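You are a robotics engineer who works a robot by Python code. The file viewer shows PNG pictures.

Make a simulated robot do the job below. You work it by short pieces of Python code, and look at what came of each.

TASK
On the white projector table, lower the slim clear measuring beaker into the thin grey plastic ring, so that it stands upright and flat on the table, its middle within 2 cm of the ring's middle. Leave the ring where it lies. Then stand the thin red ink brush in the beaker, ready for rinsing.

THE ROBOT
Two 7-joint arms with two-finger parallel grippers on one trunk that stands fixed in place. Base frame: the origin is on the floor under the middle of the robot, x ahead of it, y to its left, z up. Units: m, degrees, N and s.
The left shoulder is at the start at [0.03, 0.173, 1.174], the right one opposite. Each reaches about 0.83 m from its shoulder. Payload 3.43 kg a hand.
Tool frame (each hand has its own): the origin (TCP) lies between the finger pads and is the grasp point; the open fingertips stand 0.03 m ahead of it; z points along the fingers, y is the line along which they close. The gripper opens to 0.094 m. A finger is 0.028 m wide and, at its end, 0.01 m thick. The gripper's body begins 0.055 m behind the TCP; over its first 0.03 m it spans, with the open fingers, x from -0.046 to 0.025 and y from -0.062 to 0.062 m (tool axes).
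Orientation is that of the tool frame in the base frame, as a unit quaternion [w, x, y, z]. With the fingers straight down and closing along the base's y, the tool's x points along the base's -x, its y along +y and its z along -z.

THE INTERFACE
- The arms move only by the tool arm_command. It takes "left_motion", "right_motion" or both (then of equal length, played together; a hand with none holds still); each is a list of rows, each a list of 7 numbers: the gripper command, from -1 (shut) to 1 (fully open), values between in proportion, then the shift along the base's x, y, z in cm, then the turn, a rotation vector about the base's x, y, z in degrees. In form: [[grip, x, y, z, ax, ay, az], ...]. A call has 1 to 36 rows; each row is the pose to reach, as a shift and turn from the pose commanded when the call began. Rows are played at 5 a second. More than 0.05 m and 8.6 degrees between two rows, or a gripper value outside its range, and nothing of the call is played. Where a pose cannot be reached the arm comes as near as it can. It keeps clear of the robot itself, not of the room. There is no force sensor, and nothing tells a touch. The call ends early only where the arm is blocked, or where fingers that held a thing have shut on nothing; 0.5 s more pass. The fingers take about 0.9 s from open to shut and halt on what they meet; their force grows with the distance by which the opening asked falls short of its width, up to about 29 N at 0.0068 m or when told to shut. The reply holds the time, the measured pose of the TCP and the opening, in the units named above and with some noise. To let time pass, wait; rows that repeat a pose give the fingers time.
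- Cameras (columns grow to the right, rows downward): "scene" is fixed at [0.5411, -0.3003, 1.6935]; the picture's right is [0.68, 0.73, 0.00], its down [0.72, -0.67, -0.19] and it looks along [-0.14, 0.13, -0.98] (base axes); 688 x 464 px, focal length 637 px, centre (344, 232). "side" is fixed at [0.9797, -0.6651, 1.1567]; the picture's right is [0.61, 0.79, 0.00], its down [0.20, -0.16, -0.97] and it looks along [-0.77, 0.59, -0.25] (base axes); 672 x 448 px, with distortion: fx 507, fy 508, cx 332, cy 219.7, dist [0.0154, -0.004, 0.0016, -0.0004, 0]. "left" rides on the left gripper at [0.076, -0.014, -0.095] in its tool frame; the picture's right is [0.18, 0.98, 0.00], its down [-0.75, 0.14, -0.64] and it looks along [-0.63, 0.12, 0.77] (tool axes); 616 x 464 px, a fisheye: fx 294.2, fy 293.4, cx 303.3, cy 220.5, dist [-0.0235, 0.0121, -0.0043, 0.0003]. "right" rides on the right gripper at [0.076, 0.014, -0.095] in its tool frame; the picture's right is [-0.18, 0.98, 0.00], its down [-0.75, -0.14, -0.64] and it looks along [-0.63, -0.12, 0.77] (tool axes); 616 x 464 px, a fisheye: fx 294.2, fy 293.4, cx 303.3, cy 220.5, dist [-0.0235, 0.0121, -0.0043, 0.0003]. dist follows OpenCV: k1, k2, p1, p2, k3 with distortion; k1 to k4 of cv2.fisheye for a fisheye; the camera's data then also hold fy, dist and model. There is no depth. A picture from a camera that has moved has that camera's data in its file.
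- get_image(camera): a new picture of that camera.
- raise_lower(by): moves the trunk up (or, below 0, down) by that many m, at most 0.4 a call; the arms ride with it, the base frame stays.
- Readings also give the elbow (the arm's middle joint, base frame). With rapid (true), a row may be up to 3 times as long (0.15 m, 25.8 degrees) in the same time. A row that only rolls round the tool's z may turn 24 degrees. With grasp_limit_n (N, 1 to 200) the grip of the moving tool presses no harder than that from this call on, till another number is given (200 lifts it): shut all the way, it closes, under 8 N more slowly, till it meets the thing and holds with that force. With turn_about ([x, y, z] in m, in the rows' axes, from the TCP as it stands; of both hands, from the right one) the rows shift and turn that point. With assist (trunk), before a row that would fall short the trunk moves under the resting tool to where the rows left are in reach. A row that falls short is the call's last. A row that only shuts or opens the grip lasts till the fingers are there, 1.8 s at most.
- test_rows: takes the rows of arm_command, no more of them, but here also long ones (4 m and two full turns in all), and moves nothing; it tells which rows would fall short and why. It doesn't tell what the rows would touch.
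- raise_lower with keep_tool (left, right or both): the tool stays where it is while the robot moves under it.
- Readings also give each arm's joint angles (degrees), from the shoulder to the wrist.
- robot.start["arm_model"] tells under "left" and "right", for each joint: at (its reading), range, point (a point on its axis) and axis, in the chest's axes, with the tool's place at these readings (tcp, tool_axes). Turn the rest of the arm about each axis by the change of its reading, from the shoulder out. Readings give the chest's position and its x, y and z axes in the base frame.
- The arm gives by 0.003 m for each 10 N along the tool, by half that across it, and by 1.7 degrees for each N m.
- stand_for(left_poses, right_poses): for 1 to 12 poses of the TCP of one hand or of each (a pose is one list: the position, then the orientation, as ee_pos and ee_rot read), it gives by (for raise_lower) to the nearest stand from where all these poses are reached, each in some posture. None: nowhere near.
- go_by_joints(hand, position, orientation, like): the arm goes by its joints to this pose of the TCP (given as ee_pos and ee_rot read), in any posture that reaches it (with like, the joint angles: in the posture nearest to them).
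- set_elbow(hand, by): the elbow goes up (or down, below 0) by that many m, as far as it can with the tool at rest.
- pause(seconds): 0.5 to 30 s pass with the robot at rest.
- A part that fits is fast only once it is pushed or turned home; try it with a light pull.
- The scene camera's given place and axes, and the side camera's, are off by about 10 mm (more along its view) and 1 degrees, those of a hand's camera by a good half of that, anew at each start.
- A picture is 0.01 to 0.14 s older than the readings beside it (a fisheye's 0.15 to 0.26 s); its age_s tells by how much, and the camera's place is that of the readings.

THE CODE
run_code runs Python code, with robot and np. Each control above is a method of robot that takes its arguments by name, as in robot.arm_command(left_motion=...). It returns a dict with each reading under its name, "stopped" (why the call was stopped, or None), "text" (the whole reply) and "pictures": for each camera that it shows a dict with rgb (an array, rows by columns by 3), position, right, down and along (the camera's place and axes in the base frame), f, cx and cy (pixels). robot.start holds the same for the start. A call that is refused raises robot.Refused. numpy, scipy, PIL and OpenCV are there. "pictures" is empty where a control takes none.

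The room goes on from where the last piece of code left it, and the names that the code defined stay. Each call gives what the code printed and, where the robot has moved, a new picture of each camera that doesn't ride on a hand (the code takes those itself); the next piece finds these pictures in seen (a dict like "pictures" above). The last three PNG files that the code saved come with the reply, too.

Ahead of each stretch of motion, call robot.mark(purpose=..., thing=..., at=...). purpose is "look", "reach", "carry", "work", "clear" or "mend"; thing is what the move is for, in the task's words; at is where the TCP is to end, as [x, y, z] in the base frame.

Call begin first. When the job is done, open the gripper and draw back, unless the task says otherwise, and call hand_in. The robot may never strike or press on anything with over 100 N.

Request:
begin()

```text
The code runs in /workdir/runs/start0.
clock: 0.0
left_ee_pos: [0.4271, -0.0524, 1.1377]
left_ee_rot: [-0.001, -0.001, 1.0, 0.001]
left_gripper_width: 0.0938
left_joint angles: [-37.7, 37.2, -4.9, 90.8, -15.2, 64.2, 41.6]
left_elbow: [0.2095, 0.1282, 1.4406]
right_ee_pos: [0.32, -0.3942, 1.1662]
right_ee_rot: [0.0, 0.0, 1.0, 0.0]
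right_gripper_width: 0.094
right_joint angles: [19.4, -1.3, -6.3, 110.2, -20.3, 63.6, -17.8]
right_elbow: [0.0559, -0.2953, 1.4756]
trunk travel left (down, up): [-0.291, 0.119]
chest position: [0.0005, 0.0001, 1.1738]
chest axes: [[1.0, 0.0, 0.0], [0.0, 1.0, 0.0], [0.0, 0.0, 1.0]]
at 0 s; pictures: scene, side
```

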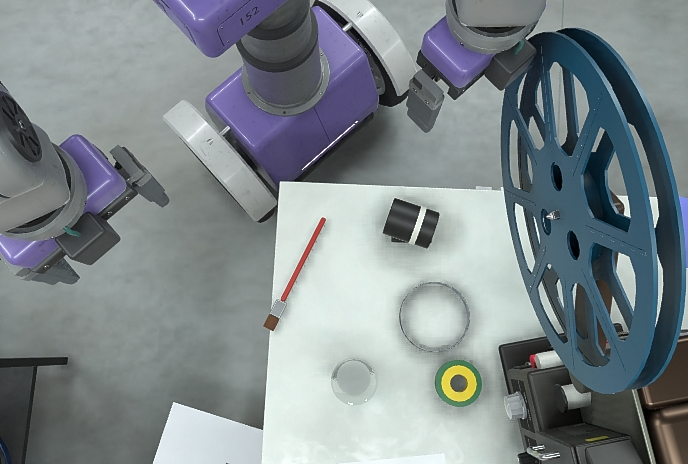

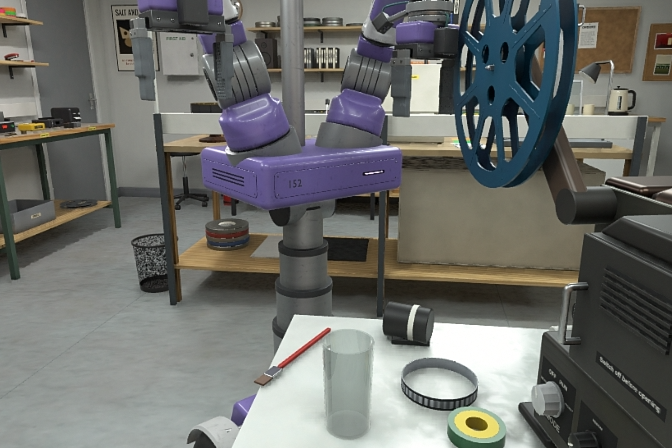

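```python
from PIL import Image
import cv2
print(robot.start.keys())
print(robot.start['text'])
print(robot.start['arm_model'])
P=robot.start['pictures']
for k,v in P.items():
    print(k,{a:b for a,b in v.items() if a!='rgb'})
def crop(p,box,s,name):
    im=Image.fromarray(p['rgb']).crop(box)
    im=im.resize((im.width*s,im.height*s),Image.BICUBIC); im.save(name)
crop(P['scene'],(250,170,530,430),4,'a.png')
crop(P['side'],(230,290,530,448),4,'b.png')
r=robot.get_image(camera='right'); l=robot.get_image(camera='left')
print(r.keys())
R0=r['pictures']['right'];L0=l['pictures']['left']
print({a:b for a,b in R0.items() if a!='rgb'})
Image.fromarray(np.hstack([L0['rgb'],R0['rgb']])).save('c.png')
```

```text
dict_keys(['stopped', 'text', 'clock', 'left_ee_pos', 'left_ee_rot', 'left_gripper_width', 'left_joint angles', 'left_elbow', 'right_ee_pos', 'right_ee_rot', 'right_gripper_width', 'right_joint angles', 'right_elbow', 'trunk travel left (down, up)', 'chest position', 'chest axes', 'pictures', 'arm_model'])
clock: 0.0
left_ee_pos: [0.4271, -0.0524, 1.1377]
left_ee_rot: [-0.001, -0.001, 1.0, 0.001]
left_gripper_width: 0.0938
left_joint angles: [-37.7, 37.2, -4.9, 90.8, -15.2, 64.2, 41.6]
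left_elbow: [0.2095, 0.1282, 1.4406]
right_ee_pos: [0.32, -0.3942, 1.1662]
right_ee_rot: [0.0, 0.0, 1.0, 0.0]
right_gripper_width: 0.094
right_joint angles: [19.4, -1.3, -6.3, 110.2, -20.3, 63.6, -17.8]
right_elbow: [0.0559, -0.2953, 1.4756]
trunk travel left (down, up): [-0.291, 0.119]
chest position: [0.0005, 0.0001, 1.1738]
chest axes: [[1.0, 0.0, 0.0], [0.0, 1.0, 0.0], [0.0, 0.0, 1.0]]
{'left': {'at': [-37.68, 37.17, -4.94, 90.78, -15.19, 64.22, 41.55], 'range': [[-129.0, 129.0], [-84.0, 118.0], [-147.0, 147.0], [2.0, 147.0], [-164.0, 164.0], [-115.0, 115.0], [-172.0, 172.0]], 'point': [[0.03, 0.1192, -0.1485], [0.03, 0.1734, 0.0], [0.0762, 0.1663, 0.0847], [0.2083, 0.1284, 0.2672], [0.2898, 0.0687, 0.2567], [0.4263, -0.0522, 0.1688], [0.4263, -0.0522, 0.0988]], 'axis': [[0.0, 0.3429, 0.9394], [0.6113, 0.7434, -0.2714], [-0.4782, 0.0737, -0.8752], [0.5548, 0.7979, -0.2359], [-0.6743, 0.5973, 0.4343], [0.6631, 0.7485, 0.0001], [-0.0007, 0.0004, 1.0]], 'slides': [False, False, False, False, False, False, False], 'tcp': [0.4264, -0.0523, -0.0362], 'tool_axes': [[-1.0, -0.0003, -0.0007], [-0.0003, 1.0, -0.0004], [0.0007, -0.0004, -1.0]]}, 'right': {'at': [19.35, -1.29, -6.32, 110.15, -20.32, 63.63, -17.77], 'range': [[-129.0, 129.0], [-84.0, 118.0], [-147.0, 147.0], [2.0, 147.0], [-164.0, 164.0], [-115.0, 115.0], [-172.0, 172.0]], 'point': [[0.03, -0.1192, -0.1485], [0.03, -0.1734, 0.0], [0.0279, -0.2059, 0.0911], [0.0551, -0.2964, 0.2991], [0.1467, -0.3387, 0.2866], [0.3194, -0.3941, 0.1967], [0.3194, -0.394, 0.1267]], 'axis': [[0.0, 0.3429, -0.9394], [0.3314, 0.8863, 0.3235], [-0.0213, -0.3358, 0.9417], [0.4332, 0.8458, 0.3114], [0.8532, -0.2734, -0.4441], [0.3053, 0.9523, 0.0002], [0.0, 0.0002, -1.0]], 'slides': [False, False, False, False, False, False, False], 'tcp':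 [0.3194, -0.394, -0.0083], 'tool_axes': [[-1.0, 0.0001, 0.0], [0.0001, 1.0, 0.0002], [0.0, 0.0002, -1.0]]}}
scene {'position': array([ 0.5411, -0.3003,  1.6935]), 'right': array([0.682 , 0.7314, 0.    ]), 'down': array([ 0.7184, -0.6699, -0.1875]), 'along': array([-0.1371,  0.1279, -0.9823]), 'f': 637.4, 'cx': 344.0, 'cy': 232.0, 'age_s': 0.083}
right {'position': array([ 0.2422, -0.38  ,  1.2615]), 'right': array([1.829e-01, 9.831e-01, 3.000e-04]), 'down': array([ 0.7545, -0.1406,  0.6411]), 'along': array([ 0.6303, -0.1171, -0.7674]), 'f': 294.2, 'cx': 303.3, 'cy': 220.5, 'fy': 293.4, 'dist': array([-0.0235,  0.0121, -0.0043,  0.0003]), 'model': 'fisheye', 'age_s': 0.255}
left {'position': array([ 0.3493, -0.0672,  1.2335]), 'right': array([-0.184 ,  0.983 , -0.0012]), 'down': array([0.753 , 0.1417, 0.6424]), 'along': array([ 0.6317,  0.1172, -0.7663]), 'f': 294.2, 'cx': 303.3, 'cy': 220.5, 'fy': 293.4, 'dist': array([-0.0235,  0.0121, -0.0043,  0.0003]), 'model': 'fisheye', 'age_s': 0.231}
side {'position': array([ 0.9797, -0.6651,  1.1567]), 'right': array([0.6108, 0.7918, 0.    ]), 'down': array([ 0.2016, -0.1556, -0.967 ]), 'along': array([-0.7657,  0.5907, -0.2547]), 'f': 507.0, 'cx': 332.0, 'cy': 219.7, 'fy': 508.0, 'dist': array([ 0.0154, -0.004 ,  0.0016, -0.0004,  0.    ]), 'model': 'radial', 'age_s': 0.097}
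dict_keys(['stopped', 'text', 'taken', 'pictures'])
{'position': array([ 0.2422, -0.38  ,  1.2615]), 'right': array([1.829e-01, 9.831e-01, 3.000e-04]), 'down': array([ 0.7545, -0.1406,  0.6411]), 'along': array([ 0.6303, -0.1171, -0.7674]), 'f': 294.2, 'cx': 303.3, 'cy': 220.5, 'fy': 293.4, 'dist': array([-0.0235,  0.0121, -0.0043,  0.0003]), 'model': 'fisheye', 'age_s': 0.255}
at 0 s; pictures: a.png, b.png, c.png
```

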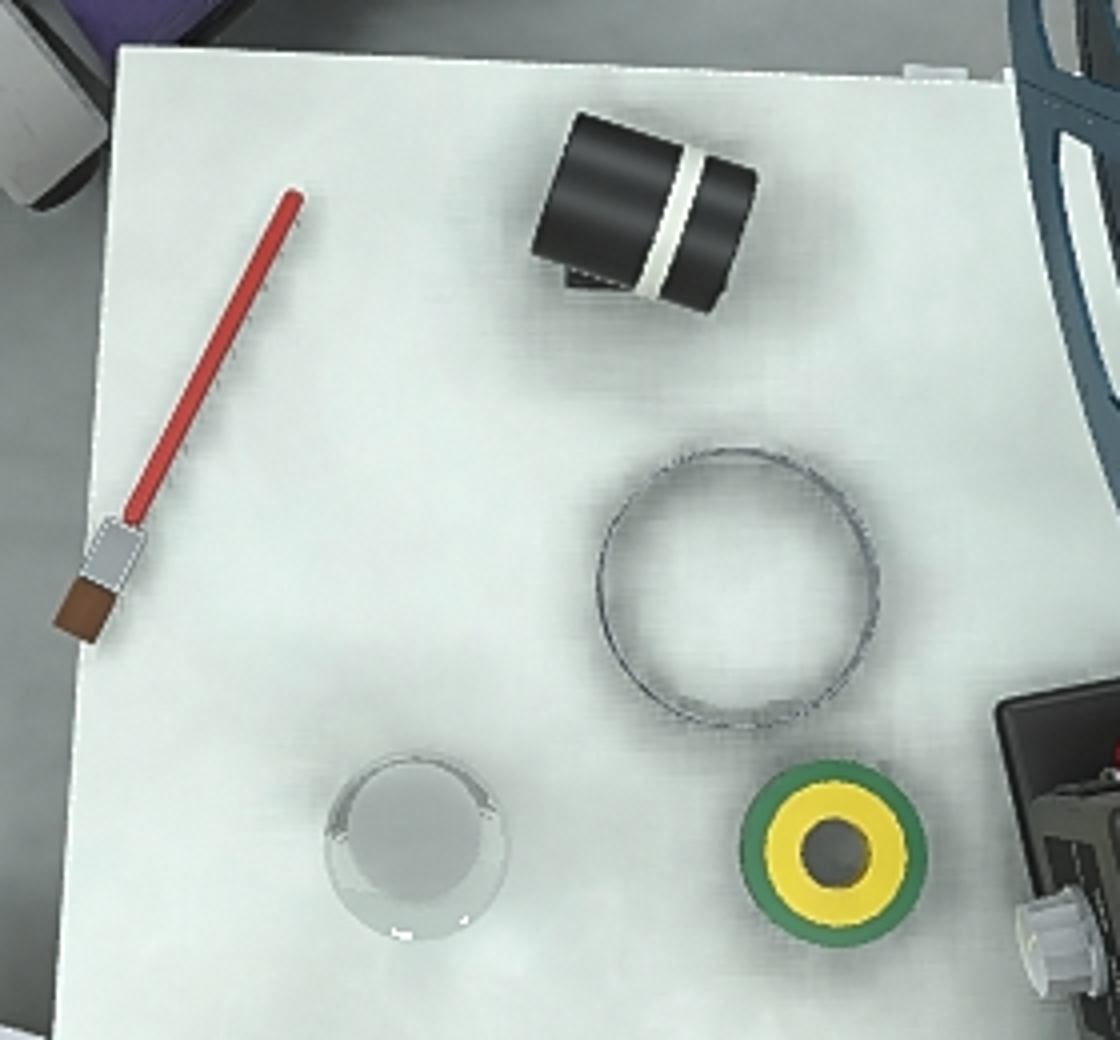

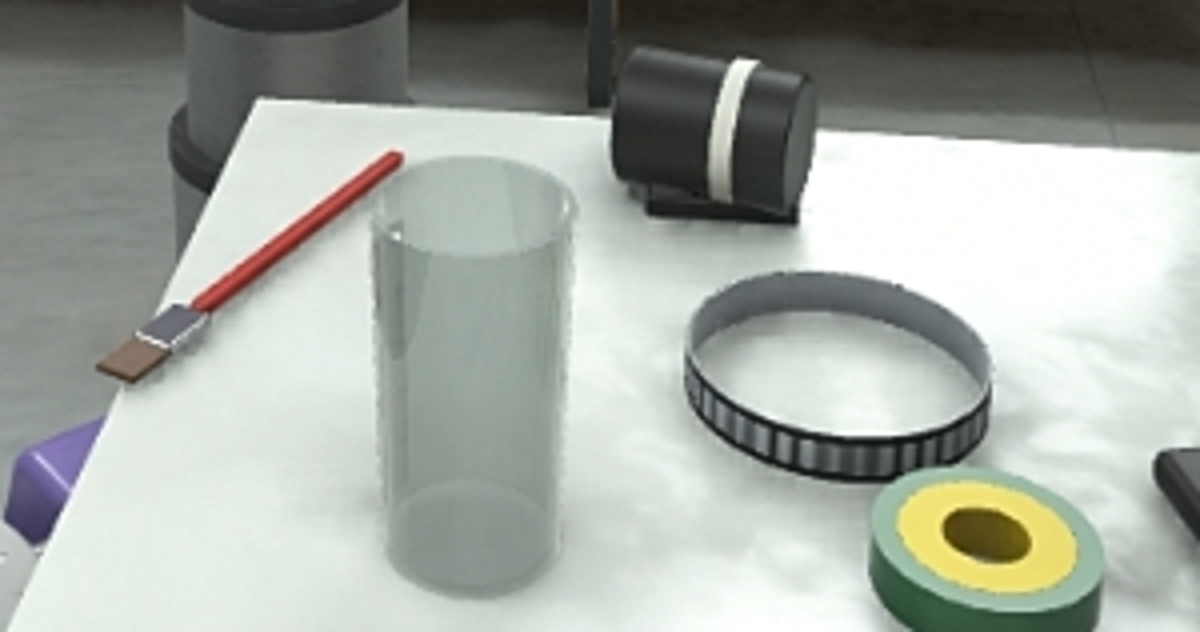

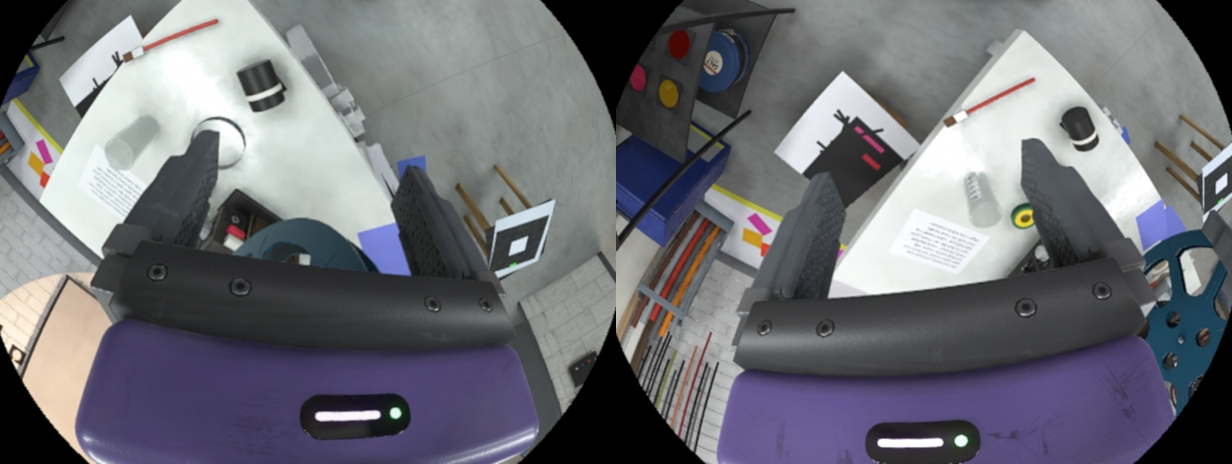

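```python
def KD(p):
    K=np.array([[p['f'],0,p['cx']],[0,p.get('fy',p['f']),p['cy']],[0,0,1.]])
    return K,np.array(p.get('dist',np.zeros(5)),float)
def RM(p): return np.array([p['right'],p['down'],p['along']],float)
def ray(p,uv):
    K,D=KD(p); u=np.array(uv,float).reshape(1,1,2)
    n=(cv2.fisheye.undistortPoints(u,K,D) if p.get('model')=='fisheye' else cv2.undistortPoints(u,K,D)).ravel()
    d=RM(p).T@np.array([n[0],n[1],1]); return np.array(p['position'],float),d/np.linalg.norm(d)
def proj(p,X):
    K,D=KD(p); X=np.atleast_2d(X).astype(float); c=((X-p['position'])@RM(p).T).reshape(-1,1,3)
    z=np.zeros(3)
    u=(cv2.fisheye.projectPoints(c,z,z,K,D) if p.get('model')=='fisheye' else cv2.projectPoints(c,z,z,K,D))[0]
    return u.reshape(-1,2)
def tri(obs):
    A=np.zeros((3,3));b=np.zeros(3);rs=[ray(p,u) for p,u in obs]
    for o,d in rs:
        M=np.eye(3)-np.outer(d,d);A+=M;b+=M@o
    X=np.linalg.solve(A,b)
    return X,[round(float(np.linalg.norm(np.cross(X-o,d))),4) for o,d in rs]
def onz(p,uv,z):
    o,d=ray(p,uv);return o+d*(z-o[2])/d[2]
np.set_printoptions(precision=4,suppress=True)
S0=P['scene'];D0=P['side']
sa=lambda x,y:(250+x/4-.5,170+y/4-.5)
sb=lambda x,y:(230+x/4-.5,290+y/4-.5)
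for n,a,b in [('corner',sa(120,45),sb(258,98)),('brushend',sa(297,192),sb(400,154)),('ferrule',sa(131,522),sb(197,308)),('tip',sa(73,634),sb(115,373)),('ringtop',sa(738,588),sb(838,353)),('tape',sa(835,853),sb(987,535)),('beaktop',sa(417,847),sb(475,205)),('beakbot',sa(413,832),sb(472,535))]:
    print(n,tri([(S0,a),(D0,b)]))
crop(L0,(30,0,310,230),4,'a.png')
crop(R0,(250,20,520,290),4,'b.png')
im=Image.fromarray(R0['rgb']).crop((260,195,390,290)).resize((1040,760),Image.LANCZOS).rotate(200); im.save('c.png')
```

```text
corner (array([ 0.2826, -0.2031,  0.7629]), [0.0079, 0.0079])
brushend (array([ 0.3712, -0.1922,  0.7678]), [0.0069, 0.0069])
ferrule (array([ 0.4196, -0.3201,  0.766 ]), [0.0078, 0.0078])
tip (array([ 0.4353, -0.3625,  0.7641]), [0.0078, 0.0078])
ringtop (array([ 0.5874, -0.1738,  0.7756]), [0.0046, 0.0046])
tape (array([ 0.6768, -0.213 ,  0.7753]), [0.0039, 0.0039])
beaktop (array([ 0.5709, -0.3188,  0.8706]), [0.0056, 0.0056])
beakbot (array([ 0.5705, -0.3184,  0.7601]), [0.0057, 0.0057])
at 0 s; pictures: a.png, b.png, c.png
```

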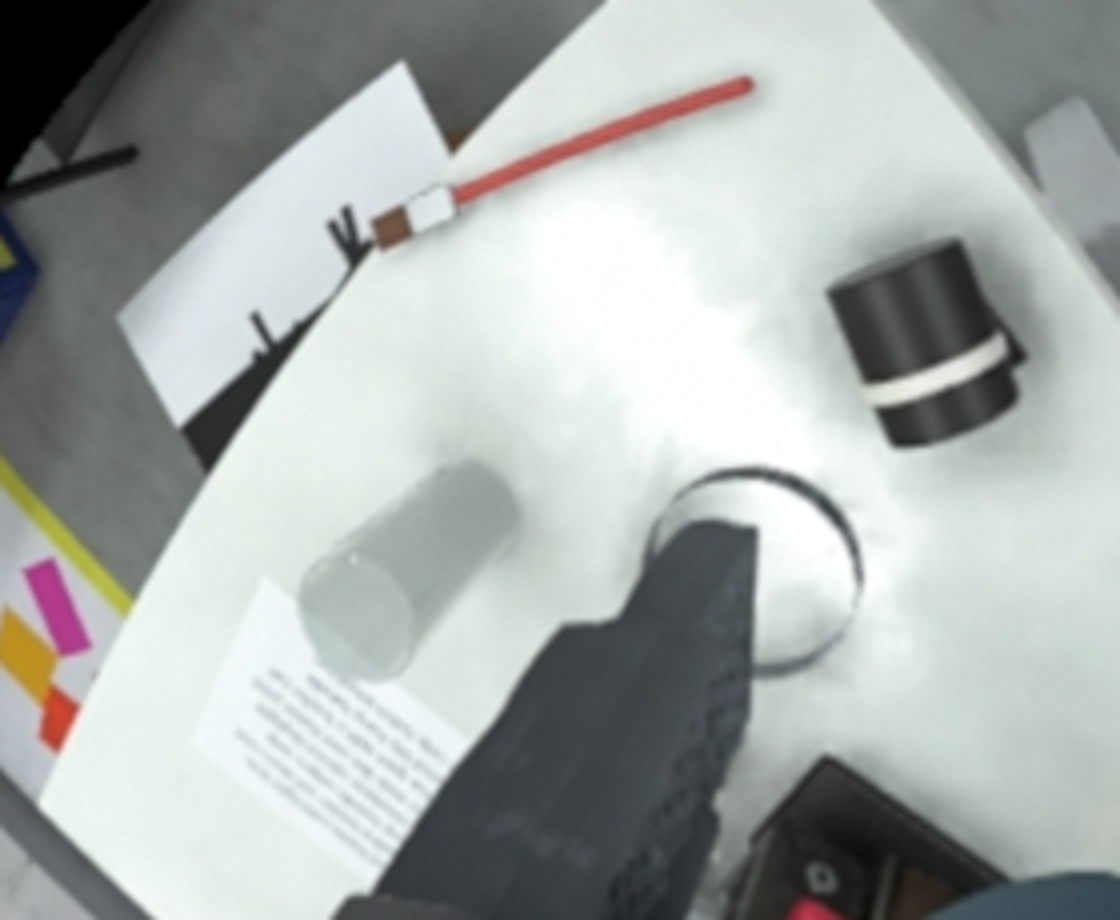

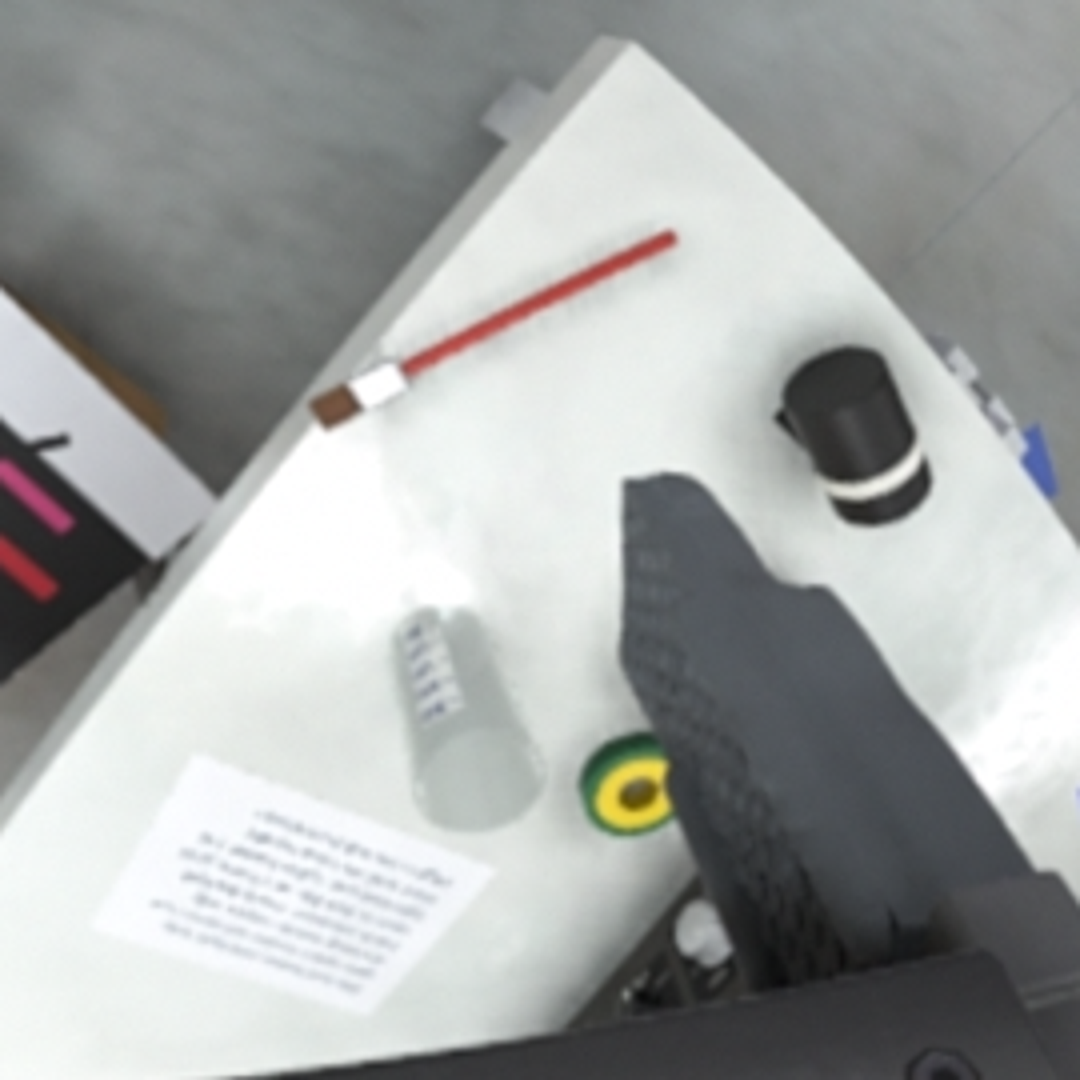

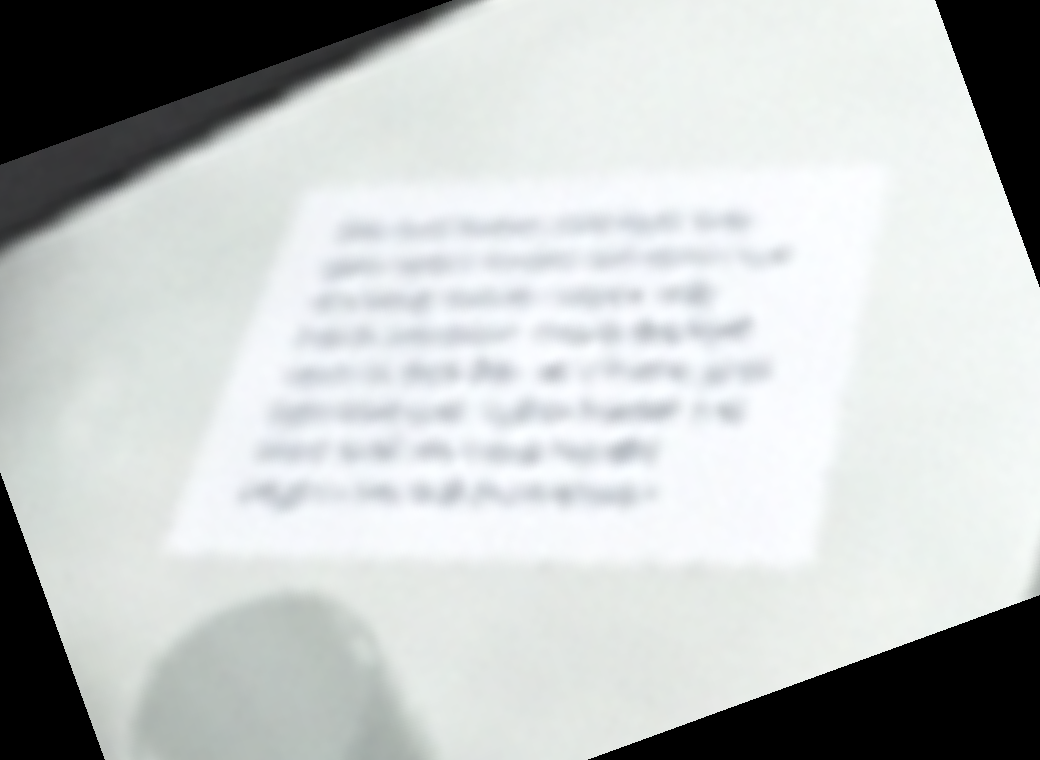

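```python
from scipy.optimize import least_squares
from scipy.spatial.transform import Rotation as Rot, Slerp
la=lambda x,y:(30+x/4-.5,y/4-.5)
ra=lambda x,y:(250+x/4-.5,20+y/4-.5)
views={'S0':('scene',S0),'D0':('side',D0),'L0':('left',L0),'R0':('right',R0)}
obs={'corner':{'S0':sa(120,45),'D0':sb(258,98),'R0':ra(632,41)},
'brushend':{'S0':sa(297,192),'D0':sb(400,154),'R0':ra(676,236),'L0':la(752,83)},
'ferrule':{'S0':sa(131,522),'D0':sb(197,308),'R0':ra(403,371),'L0':la(454,197)},
'tip':{'S0':sa(73,634),'D0':sb(115,373),'R0':ra(317,417),'L0':la(376,235)},
'ringtop':{'S0':sa(738,588),'D0':sb(838,353),'L0':la(755,577)},
'tape':{'S0':sa(835,853),'D0':sb(987,535),'R0':ra(638,794)},
'beaktop':{'S0':sa(417,847),'D0':sb(475,205),'R0':ra(478,780),'L0':la(357,620)},
'beakbot':{'S0':sa(413,832),'D0':sb(472,535),'L0':la(468,510)},
'projc':{'S0':sa(998,705),'D0':sb(1156,455),'L0':la(827,759)},
'pap1':{'R0':ra(195,754),'L0':la(265,575)},'pap2':{'R0':ra(93,922),'L0':la(193,742)},
}
def corr(p,c):
    q=dict(p);M=RM(p);q['position']=np.array(p['position'])+M.T@c[:3]
    M2=(M.T@Rot.from_rotvec(c[3:]).as_matrix()).T
    q['right'],q['down'],q['along']=M2;return q
cams=['scene','side','left','right']
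sig={'scene':[.006,.006,.01]+[np.radians(.6)]*3,'side':[.006,.006,.01]+[np.radians(.6)]*3,'left':[.0035,.0035,.005]+[np.radians(.4)]*3,'right':[.0035,.0035,.005]+[np.radians(.4)]*3}
def BA():
    names=list(obs)
    x0=np.r_[np.zeros(24),np.concatenate([tri([(views[v][1],u) for v,u in obs[n].items()])[0] for n in names])]
    def f(x):
        C={c:x[6*i:6*i+6] for i,c in enumerate(cams)}
        r=[C[c]/sig[c] for c in cams]
        V={v:corr(p,C[c]) for v,(c,p) in views.items()}
        for i,n in enumerate(names):
            for v,u in obs[n].items(): r.append((proj(V[v],x[24+3*i:27+3*i])[0]-u)/.6)
        return np.concatenate(r)
    s=least_squares(f,x0,x_scale=.01,loss='soft_l1',f_scale=2)
    cov=np.linalg.inv(s.jac.T@s.jac);sd=np.sqrt(np.diag(cov))
    C={c:s.x[6*i:6*i+6] for i,c in enumerate(cams)}
    X={n:s.x[24+3*i:27+3*i] for i,n in enumerate(names)}
    for c in cams: print(c,C[c][:3],np.degrees(C[c][3:]))
    for i,n in enumerate(names): print(n,X[n],sd[24+3*i:27+3*i],{v:np.round(proj(corr(views[v][1],C[views[v][0]]),X[n])[0]-u,1).tolist() for v,u in obs[n].items()})
    return C,X
C,X=BA()
S=corr(S0,C['scene']);D=corr(D0,C['side'])
print('beak top d',np.linalg.norm(onz(S,sa(324,847),X['beaktop'][2])-onz(S,sa(510,847),X['beaktop'][2])))
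print('beak bot d',np.linalg.norm(onz(D,sb(384,535),X['beakbot'][2])-onz(D,sb(562,535),X['beakbot'][2])))
print('ring d',np.linalg.norm(onz(S,sa(598,588),X['ringtop'][2])-onz(S,sa(879,588),X['ringtop'][2])))
print('hub',tri([(S,(551,216)),(D,(490,66))]))
print('lens',tri([(S,(411,223)),(D,(408,322))]))
print('knob',tri([(S,(513,405)),(D,(545,398))]))
crop(S0,(400,0,688,464),2,'a.png');crop(D0,(380,0,672,448),2,'b.png')
```

```text
scene [-0.0037 -0.0008 -0.0086] [-0.2938 -0.4973 -0.4501]
side [0.0024 0.0032 0.0051] [-0.2189 -0.0358  0.1143]
left [-0.0011  0.001   0.0002] [-0.0627 -0.0486  0.0348]
right [ 0.0008 -0.0006 -0.    ] [ 0.0879 -0.0685  0.1921]
corner [ 0.2797 -0.2089  0.7576] [0.0037 0.0034 0.007 ] {'S0': [0.0, -0.0], 'D0': [-0.1, 0.0], 'R0': [0.1, 0.0]}
brushend [ 0.3695 -0.1981  0.7633] [0.0035 0.0033 0.0065] {'S0': [0.2, 0.1], 'D0': [-0.2, -0.1], 'R0': [-0.2, 0.2], 'L0': [0.2, -0.3]}
ferrule [ 0.4198 -0.3271  0.7638] [0.0035 0.0033 0.0061] {'S0': [-0.4, 0.4], 'D0': [0.0, -0.0], 'R0': [0.5, -0.1], 'L0': [0.1, 0.0]}
tip [ 0.436  -0.3691  0.7626] [0.0035 0.0034 0.006 ] {'S0': [-0.1, 0.1], 'D0': [0.3, -0.0], 'R0': [-0.2, -0.2], 'L0': [-0.1, -0.0]}
ringtop [ 0.5867 -0.1788  0.7712] [0.0042 0.0033 0.006 ] {'S0': [0.2, -0.7], 'D0': [-0.0, 0.3], 'L0': [-0.7, 0.3]}
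tape [ 0.6775 -0.2196  0.7738] [0.0047 0.0034 0.0059] {'S0': [-0.0, 0.1], 'D0': [0.1, -0.1], 'R0': [-0.0, -0.2]}
beaktop [ 0.572  -0.3248  0.8681] [0.0038 0.0031 0.0049] {'S0': [-0.1, -0.2], 'D0': [0.0, 0.1], 'R0': [-0.1, 0.2], 'L0': [0.0, 0.0]}
beakbot [ 0.5717 -0.3253  0.7595] [0.004  0.0033 0.0059] {'S0': [-0.0, 0.0], 'D0': [-0.2, -0.0], 'L0': [0.4, 0.2]}
projc [ 0.6809 -0.1394  0.7681] [0.0048 0.0035 0.0061] {'S0': [0.1, 0.1], 'D0': [0.0, -0.1], 'L0': [0.0, -0.2]}
pap1 [ 0.6155 -0.4601  0.7593] [0.0052 0.0043 0.0072] {'R0': [0.0, -0.3], 'L0': [-0.1, 0.2]}
pap2 [ 0.7308 -0.5468  0.7605] [0.0069 0.0055 0.0079] {'R0': [-0.0, 0.3], 'L0': [0.1, -0.3]}
beak top d 0.05930098672402821
beak bot d 0.0533498914993177
ring d 0.10165241753276603
hub (array([ 0.5734, -0.1008,  1.173 ]), [0.0011, 0.0011])
lens (array([ 0.4654, -0.1124,  0.7854]), [0.0006, 0.0006])
knob (array([ 0.7391, -0.1908,  0.8282]), [0.0003, 0.0003])
at 0 s; pictures: a.png, b.png
```

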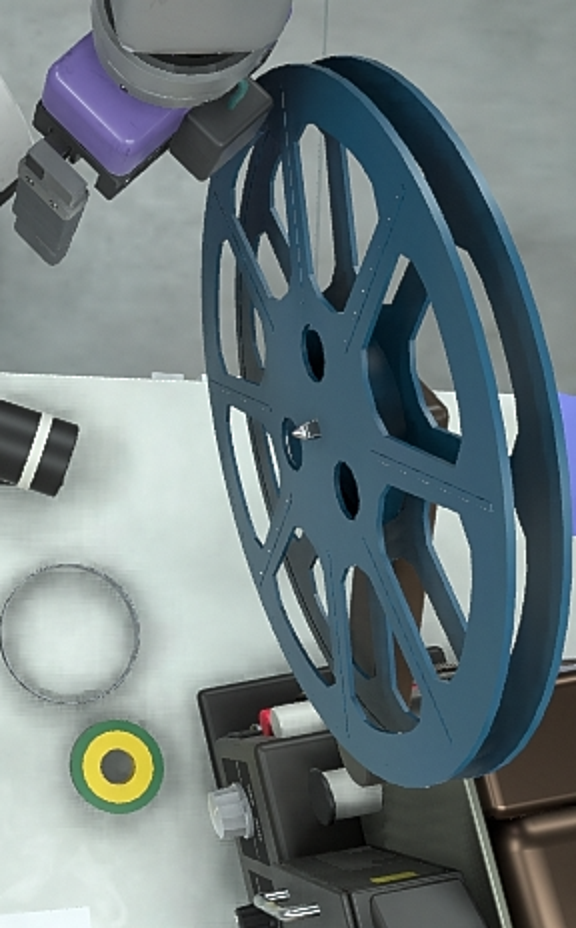

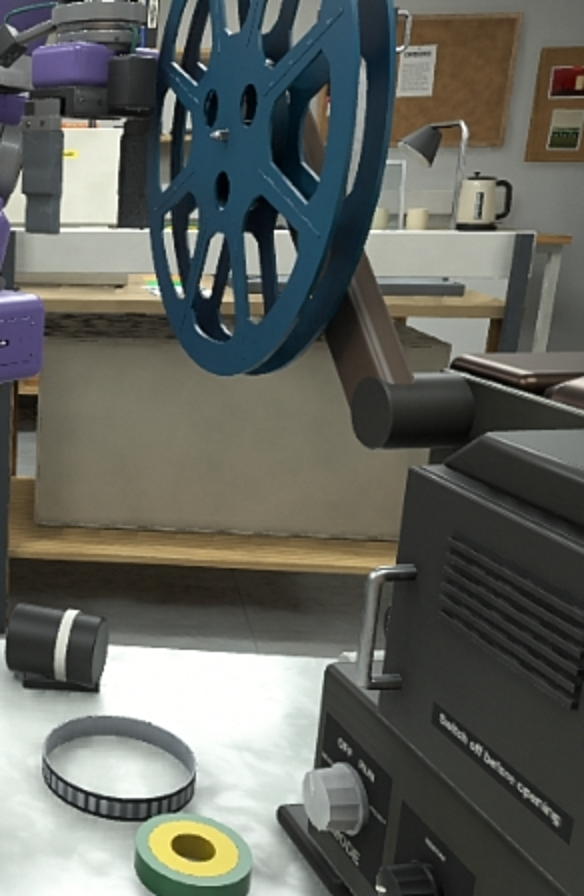

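```python
# reel front flange fit
pts_s=[(400+x/2,y/2) for x,y in [(300,64),(215,180),(203,300),(225,480),(280,660),(350,760),(430,787),(490,700),(505,550),(485,380),(440,220),(370,100)]]
pts_d=[(380+x/2,y/2) for x,y in [(160,20),(149,150),(160,280),(190,350),(228,374),(290,330),(335,220),(355,80)]]
def fr(x):
    c=x[:3];n=np.array([np.cos(x[3]),np.sin(x[3]),0]);r=[]
    for p,pts in((S,pts_s),(D,pts_d)):
        for u in pts:
            o,d=ray(p,u);q=o+d*((c-o)@n)/(d@n);r.append(np.linalg.norm(q-c)-x[4])
    return r
s=least_squares(fr,[.573,-.1,1.173,1.0,.15]);print('reel',s.x,np.degrees(s.x[3]),np.abs(s.fun).max());reel=s.x
def Rt(psi,p):
    a,b=np.radians([psi,p]);z=np.array([np.cos(a)*np.cos(b),np.sin(a)*np.cos(b),-np.sin(b)]);y=np.array([-np.sin(a),np.cos(a),0])
    return Rot.from_matrix(np.c_[np.cross(y,z),y,z])
def quat(R): q=R.as_quat();return [q[3],*q[:3]]
cmd={'p':np.array([0.32,-0.3940,1.1658]),'R':Rt(0,90)}
def torows(poses,c=None):
    c=c or cmd
    return [[float(g),*map(float,(p-c['p'])*100),*map(float,np.degrees((R*c['R'].inv()).as_rotvec()))] for g,p,R in poses]
def ease(t): return t*t*(3-2*t)
def bez(cp,t):
    cp=[np.array(c,float) for c in cp]
    while len(cp)>1: cp=[a*(1-t)+b*t for a,b in zip(cp,cp[1:])]
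    return cp[0]
def path(cp,R0_,R1,g0,g1,n,rs=(0,1)):
    sl=Slerp([0,1],Rot.concatenate([R0_,R1]));out=[]
    for i in range(1,n+1):
        t=i/n;u=ease(np.clip((t-rs[0])/(rs[1]-rs[0]),0,1))
        out.append((g0+(g1-g0)*u,bez(cp,ease(t)),sl(u)))
    return out
def steps(poses):
    ps=[cmd['p']]+[p for _,p,_ in poses];Rs=[cmd['R']]+[R for _,_,R in poses]
    return max(np.linalg.norm(a-b) for a,b in zip(ps,ps[1:])),max(np.degrees((a*b.inv()).magnitude()) for a,b in zip(Rs,Rs[1:]))
def go(poses,**k):
    r=robot.arm_command(right_motion=torows(poses),**k)
    cmd['p']=poses[-1][1].copy();cmd['R']=poses[-1][2]
    print('stopped',r['stopped'],'| cmd',cmd['p'],np.round(quat(cmd['R']),4));print(r['text']);return r
Rb=Rt(35,45);G=np.array([.572,-.325,.839]);zb=Rb.apply([0,0,1])
pre=G-.09*zb
ringG=np.array([.587,-.179,.839])
plan=[(1,pre,Rb),(1,G,Rb),(1,G+[0,0,.045],Rb),(1,ringG+[0,0,.045],Rb),(1,ringG,Rb),(1,ringG-.09*zb,Rb),(1,np.array([.38,-.225,.85]),Rt(111,90)),(1,np.array([.38,-.225,.79]),Rt(111,90)),(1,np.array([.40,-.25,.93]),Rt(105,80)),(1,np.array([.587,-.179,1.04]),Rt(55,10)),(1,np.array([.60,-.16,.91]),Rt(55,20))]
print(robot.test_rows(right_motion=torows(plan))['text'])
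```

```text
reel [ 0.5774 -0.0984  1.1753  1.0047  0.1505] 57.5650539740563 0.010402550593203774
every row is in reach
at 0 s; pictures: scene, side
```

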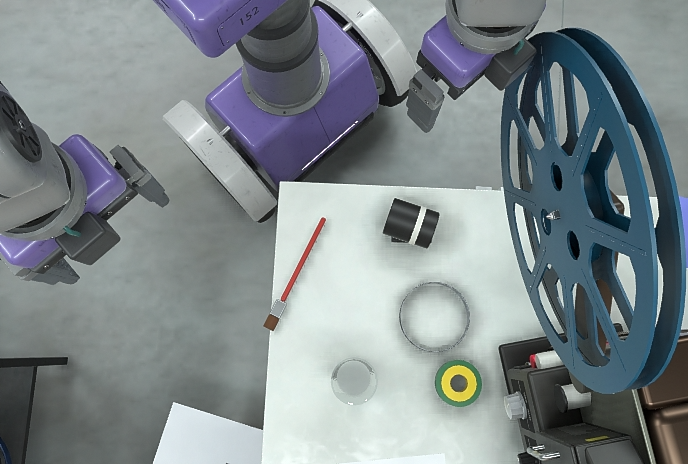

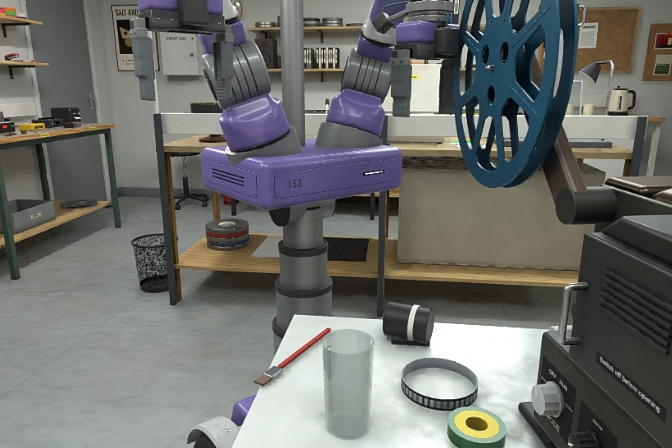

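```python
ps=path([cmd['p'],pre-.12*zb,pre],cmd['R'],Rb,1,1,14)
print(steps(ps))
robot.mark(purpose='reach',thing='slim clear measuring beaker',at=G.tolist())
r=go(ps)
robot_r1=r
import time
time.sleep(.4)
R1=robot.get_image(camera='right')['pictures']['right']
print({a:b for a,b in R1.items() if a!='rgb'})
crop(R1,(0,0,616,464),2,'a.png')
```

```text
(np.float64(0.03731503287073026), np.float64(6.0064926012882545))
stopped None | cmd [ 0.5199 -0.3615  0.9026] [ 0.365  -0.2778  0.8811  0.1151]
clock: 3.2
left_ee_pos: [0.4272, -0.0525, 1.1377]
left_ee_rot: [-0.001, -0.001, 1.0, 0.001]
left_gripper_width: 0.0938
left_joint angles: [-37.7, 37.2, -4.9, 90.8, -15.2, 64.2, 41.6]
left_elbow: [0.2095, 0.1282, 1.4406]
right_ee_pos: [0.5201, -0.3595, 0.9011]
right_ee_rot: [0.363, -0.277, 0.882, 0.115]
right_gripper_width: 0.094
right_joint angles: [61.9, 54.2, 34.0, 93.7, 12.0, 17.1, -97.8]
right_elbow: [0.1776, -0.4536, 1.247]
right joints allow a turn about the tool's z of: [310.0, -130.0]
trunk travel left (down, up): [-0.291, 0.119]
chest position: [0.0006, 0.0001, 1.1738]
chest axes: [[1.0, 0.0, -0.0001], [0.0, 1.0, 0.0], [0.0001, 0.0, 1.0]]
{'position': array([ 0.4121, -0.4167,  0.9163]), 'right': array([-0.4567,  0.88  ,  0.1305]), 'down': array([ 0.1485, -0.0692,  0.9865]), 'along': array([ 0.8771,  0.47  , -0.0991]), 'f': 294.2, 'cx': 303.3, 'cy': 220.5, 'fy': 293.4, 'dist': array([-0.0235,  0.0121, -0.0043,  0.0003]), 'model': 'fisheye', 'age_s': 0.25}
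at 3 s; pictures: scene, side, a.png
```

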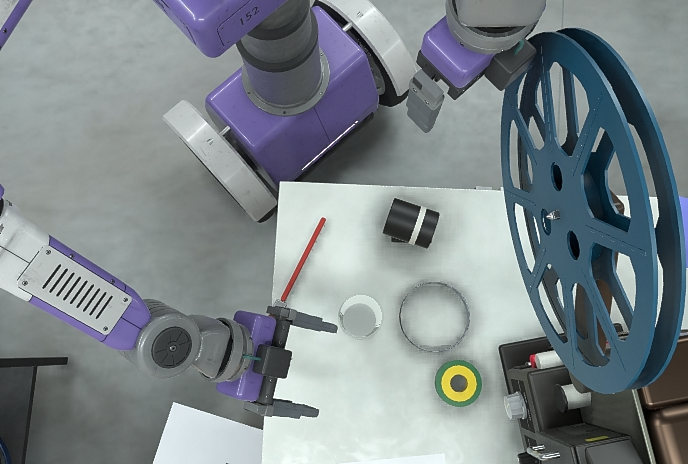

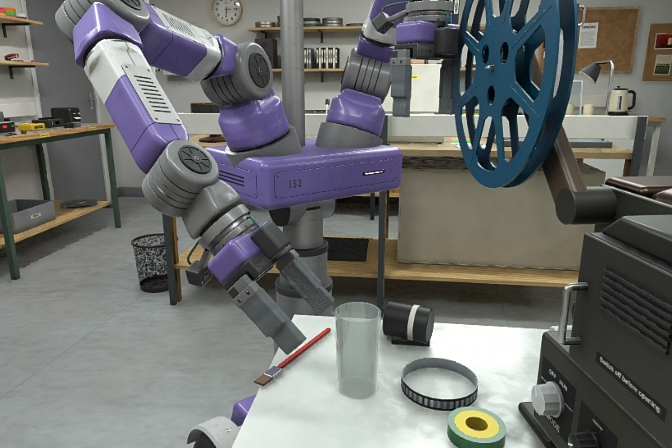

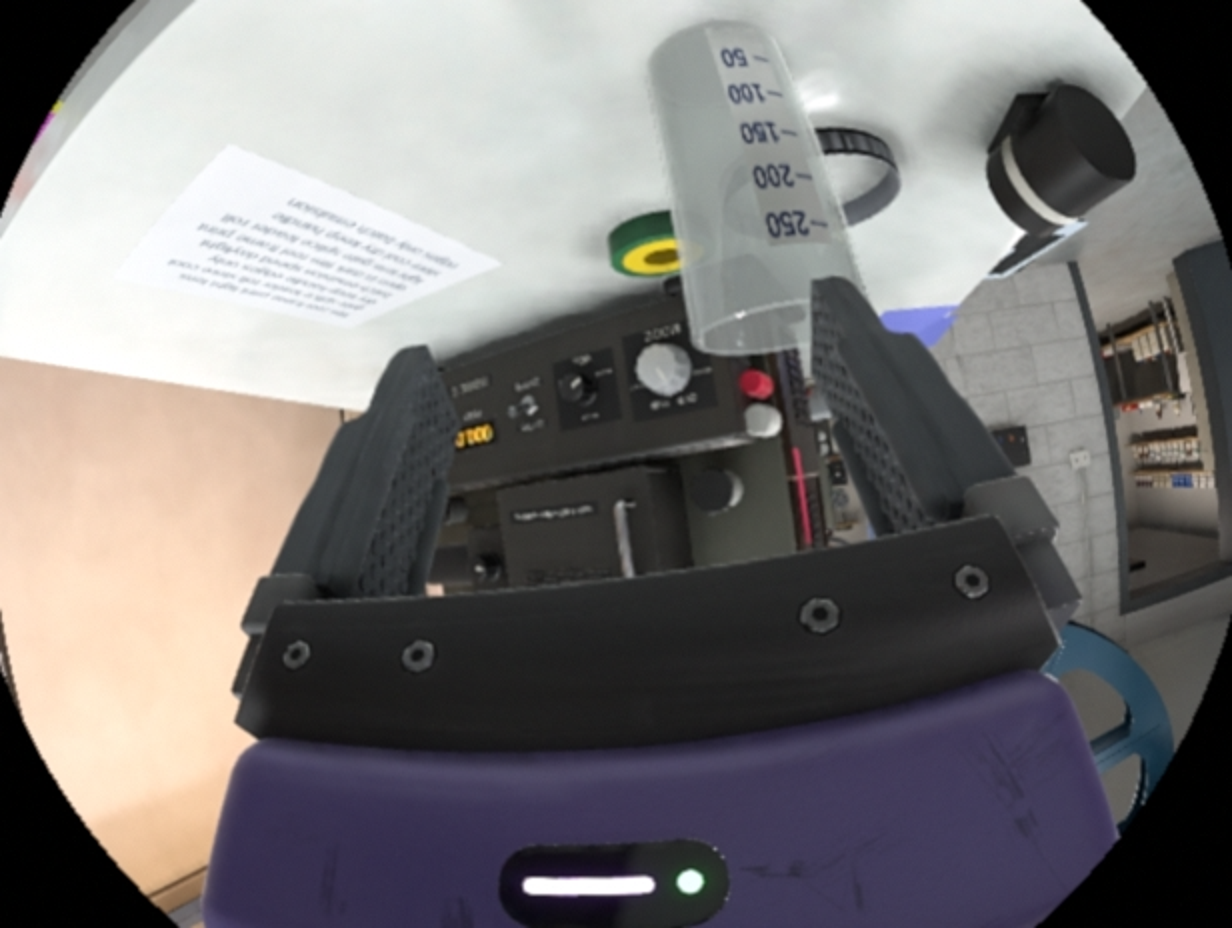

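```python
S1a=seen['scene']
S1=robot.get_image(camera='scene')['pictures']['scene'];D1=robot.get_image(camera='side')['pictures']['side']
R1=robot.get_image(camera='right')['pictures']['right'];L1=robot.get_image(camera='left')['pictures']['left']
print({a:b for a,b in R1.items() if a!='rgb'})
print(np.abs(S1a['rgb'][285:345,338:390].astype(float)-S1['rgb'][285:345,338:390]).mean())
crop(S1,(250,170,530,430),4,'a.png')
crop(D1,(230,290,530,448),4,'b.png')
crop(R1,(280,0,580,200),4,'c.png')
```

```text
{'position': array([ 0.4121, -0.4167,  0.9163]), 'right': array([-0.4567,  0.88  ,  0.1305]), 'down': array([ 0.1485, -0.0692,  0.9865]), 'along': array([ 0.8771,  0.47  , -0.0991]), 'f': 294.2, 'cx': 303.3, 'cy': 220.5, 'fy': 293.4, 'dist': array([-0.0235,  0.0121, -0.0043,  0.0003]), 'model': 'fisheye', 'age_s': 0.25}
0.8346153846153846
at 3 s; pictures: a.png, b.png, c.png
```

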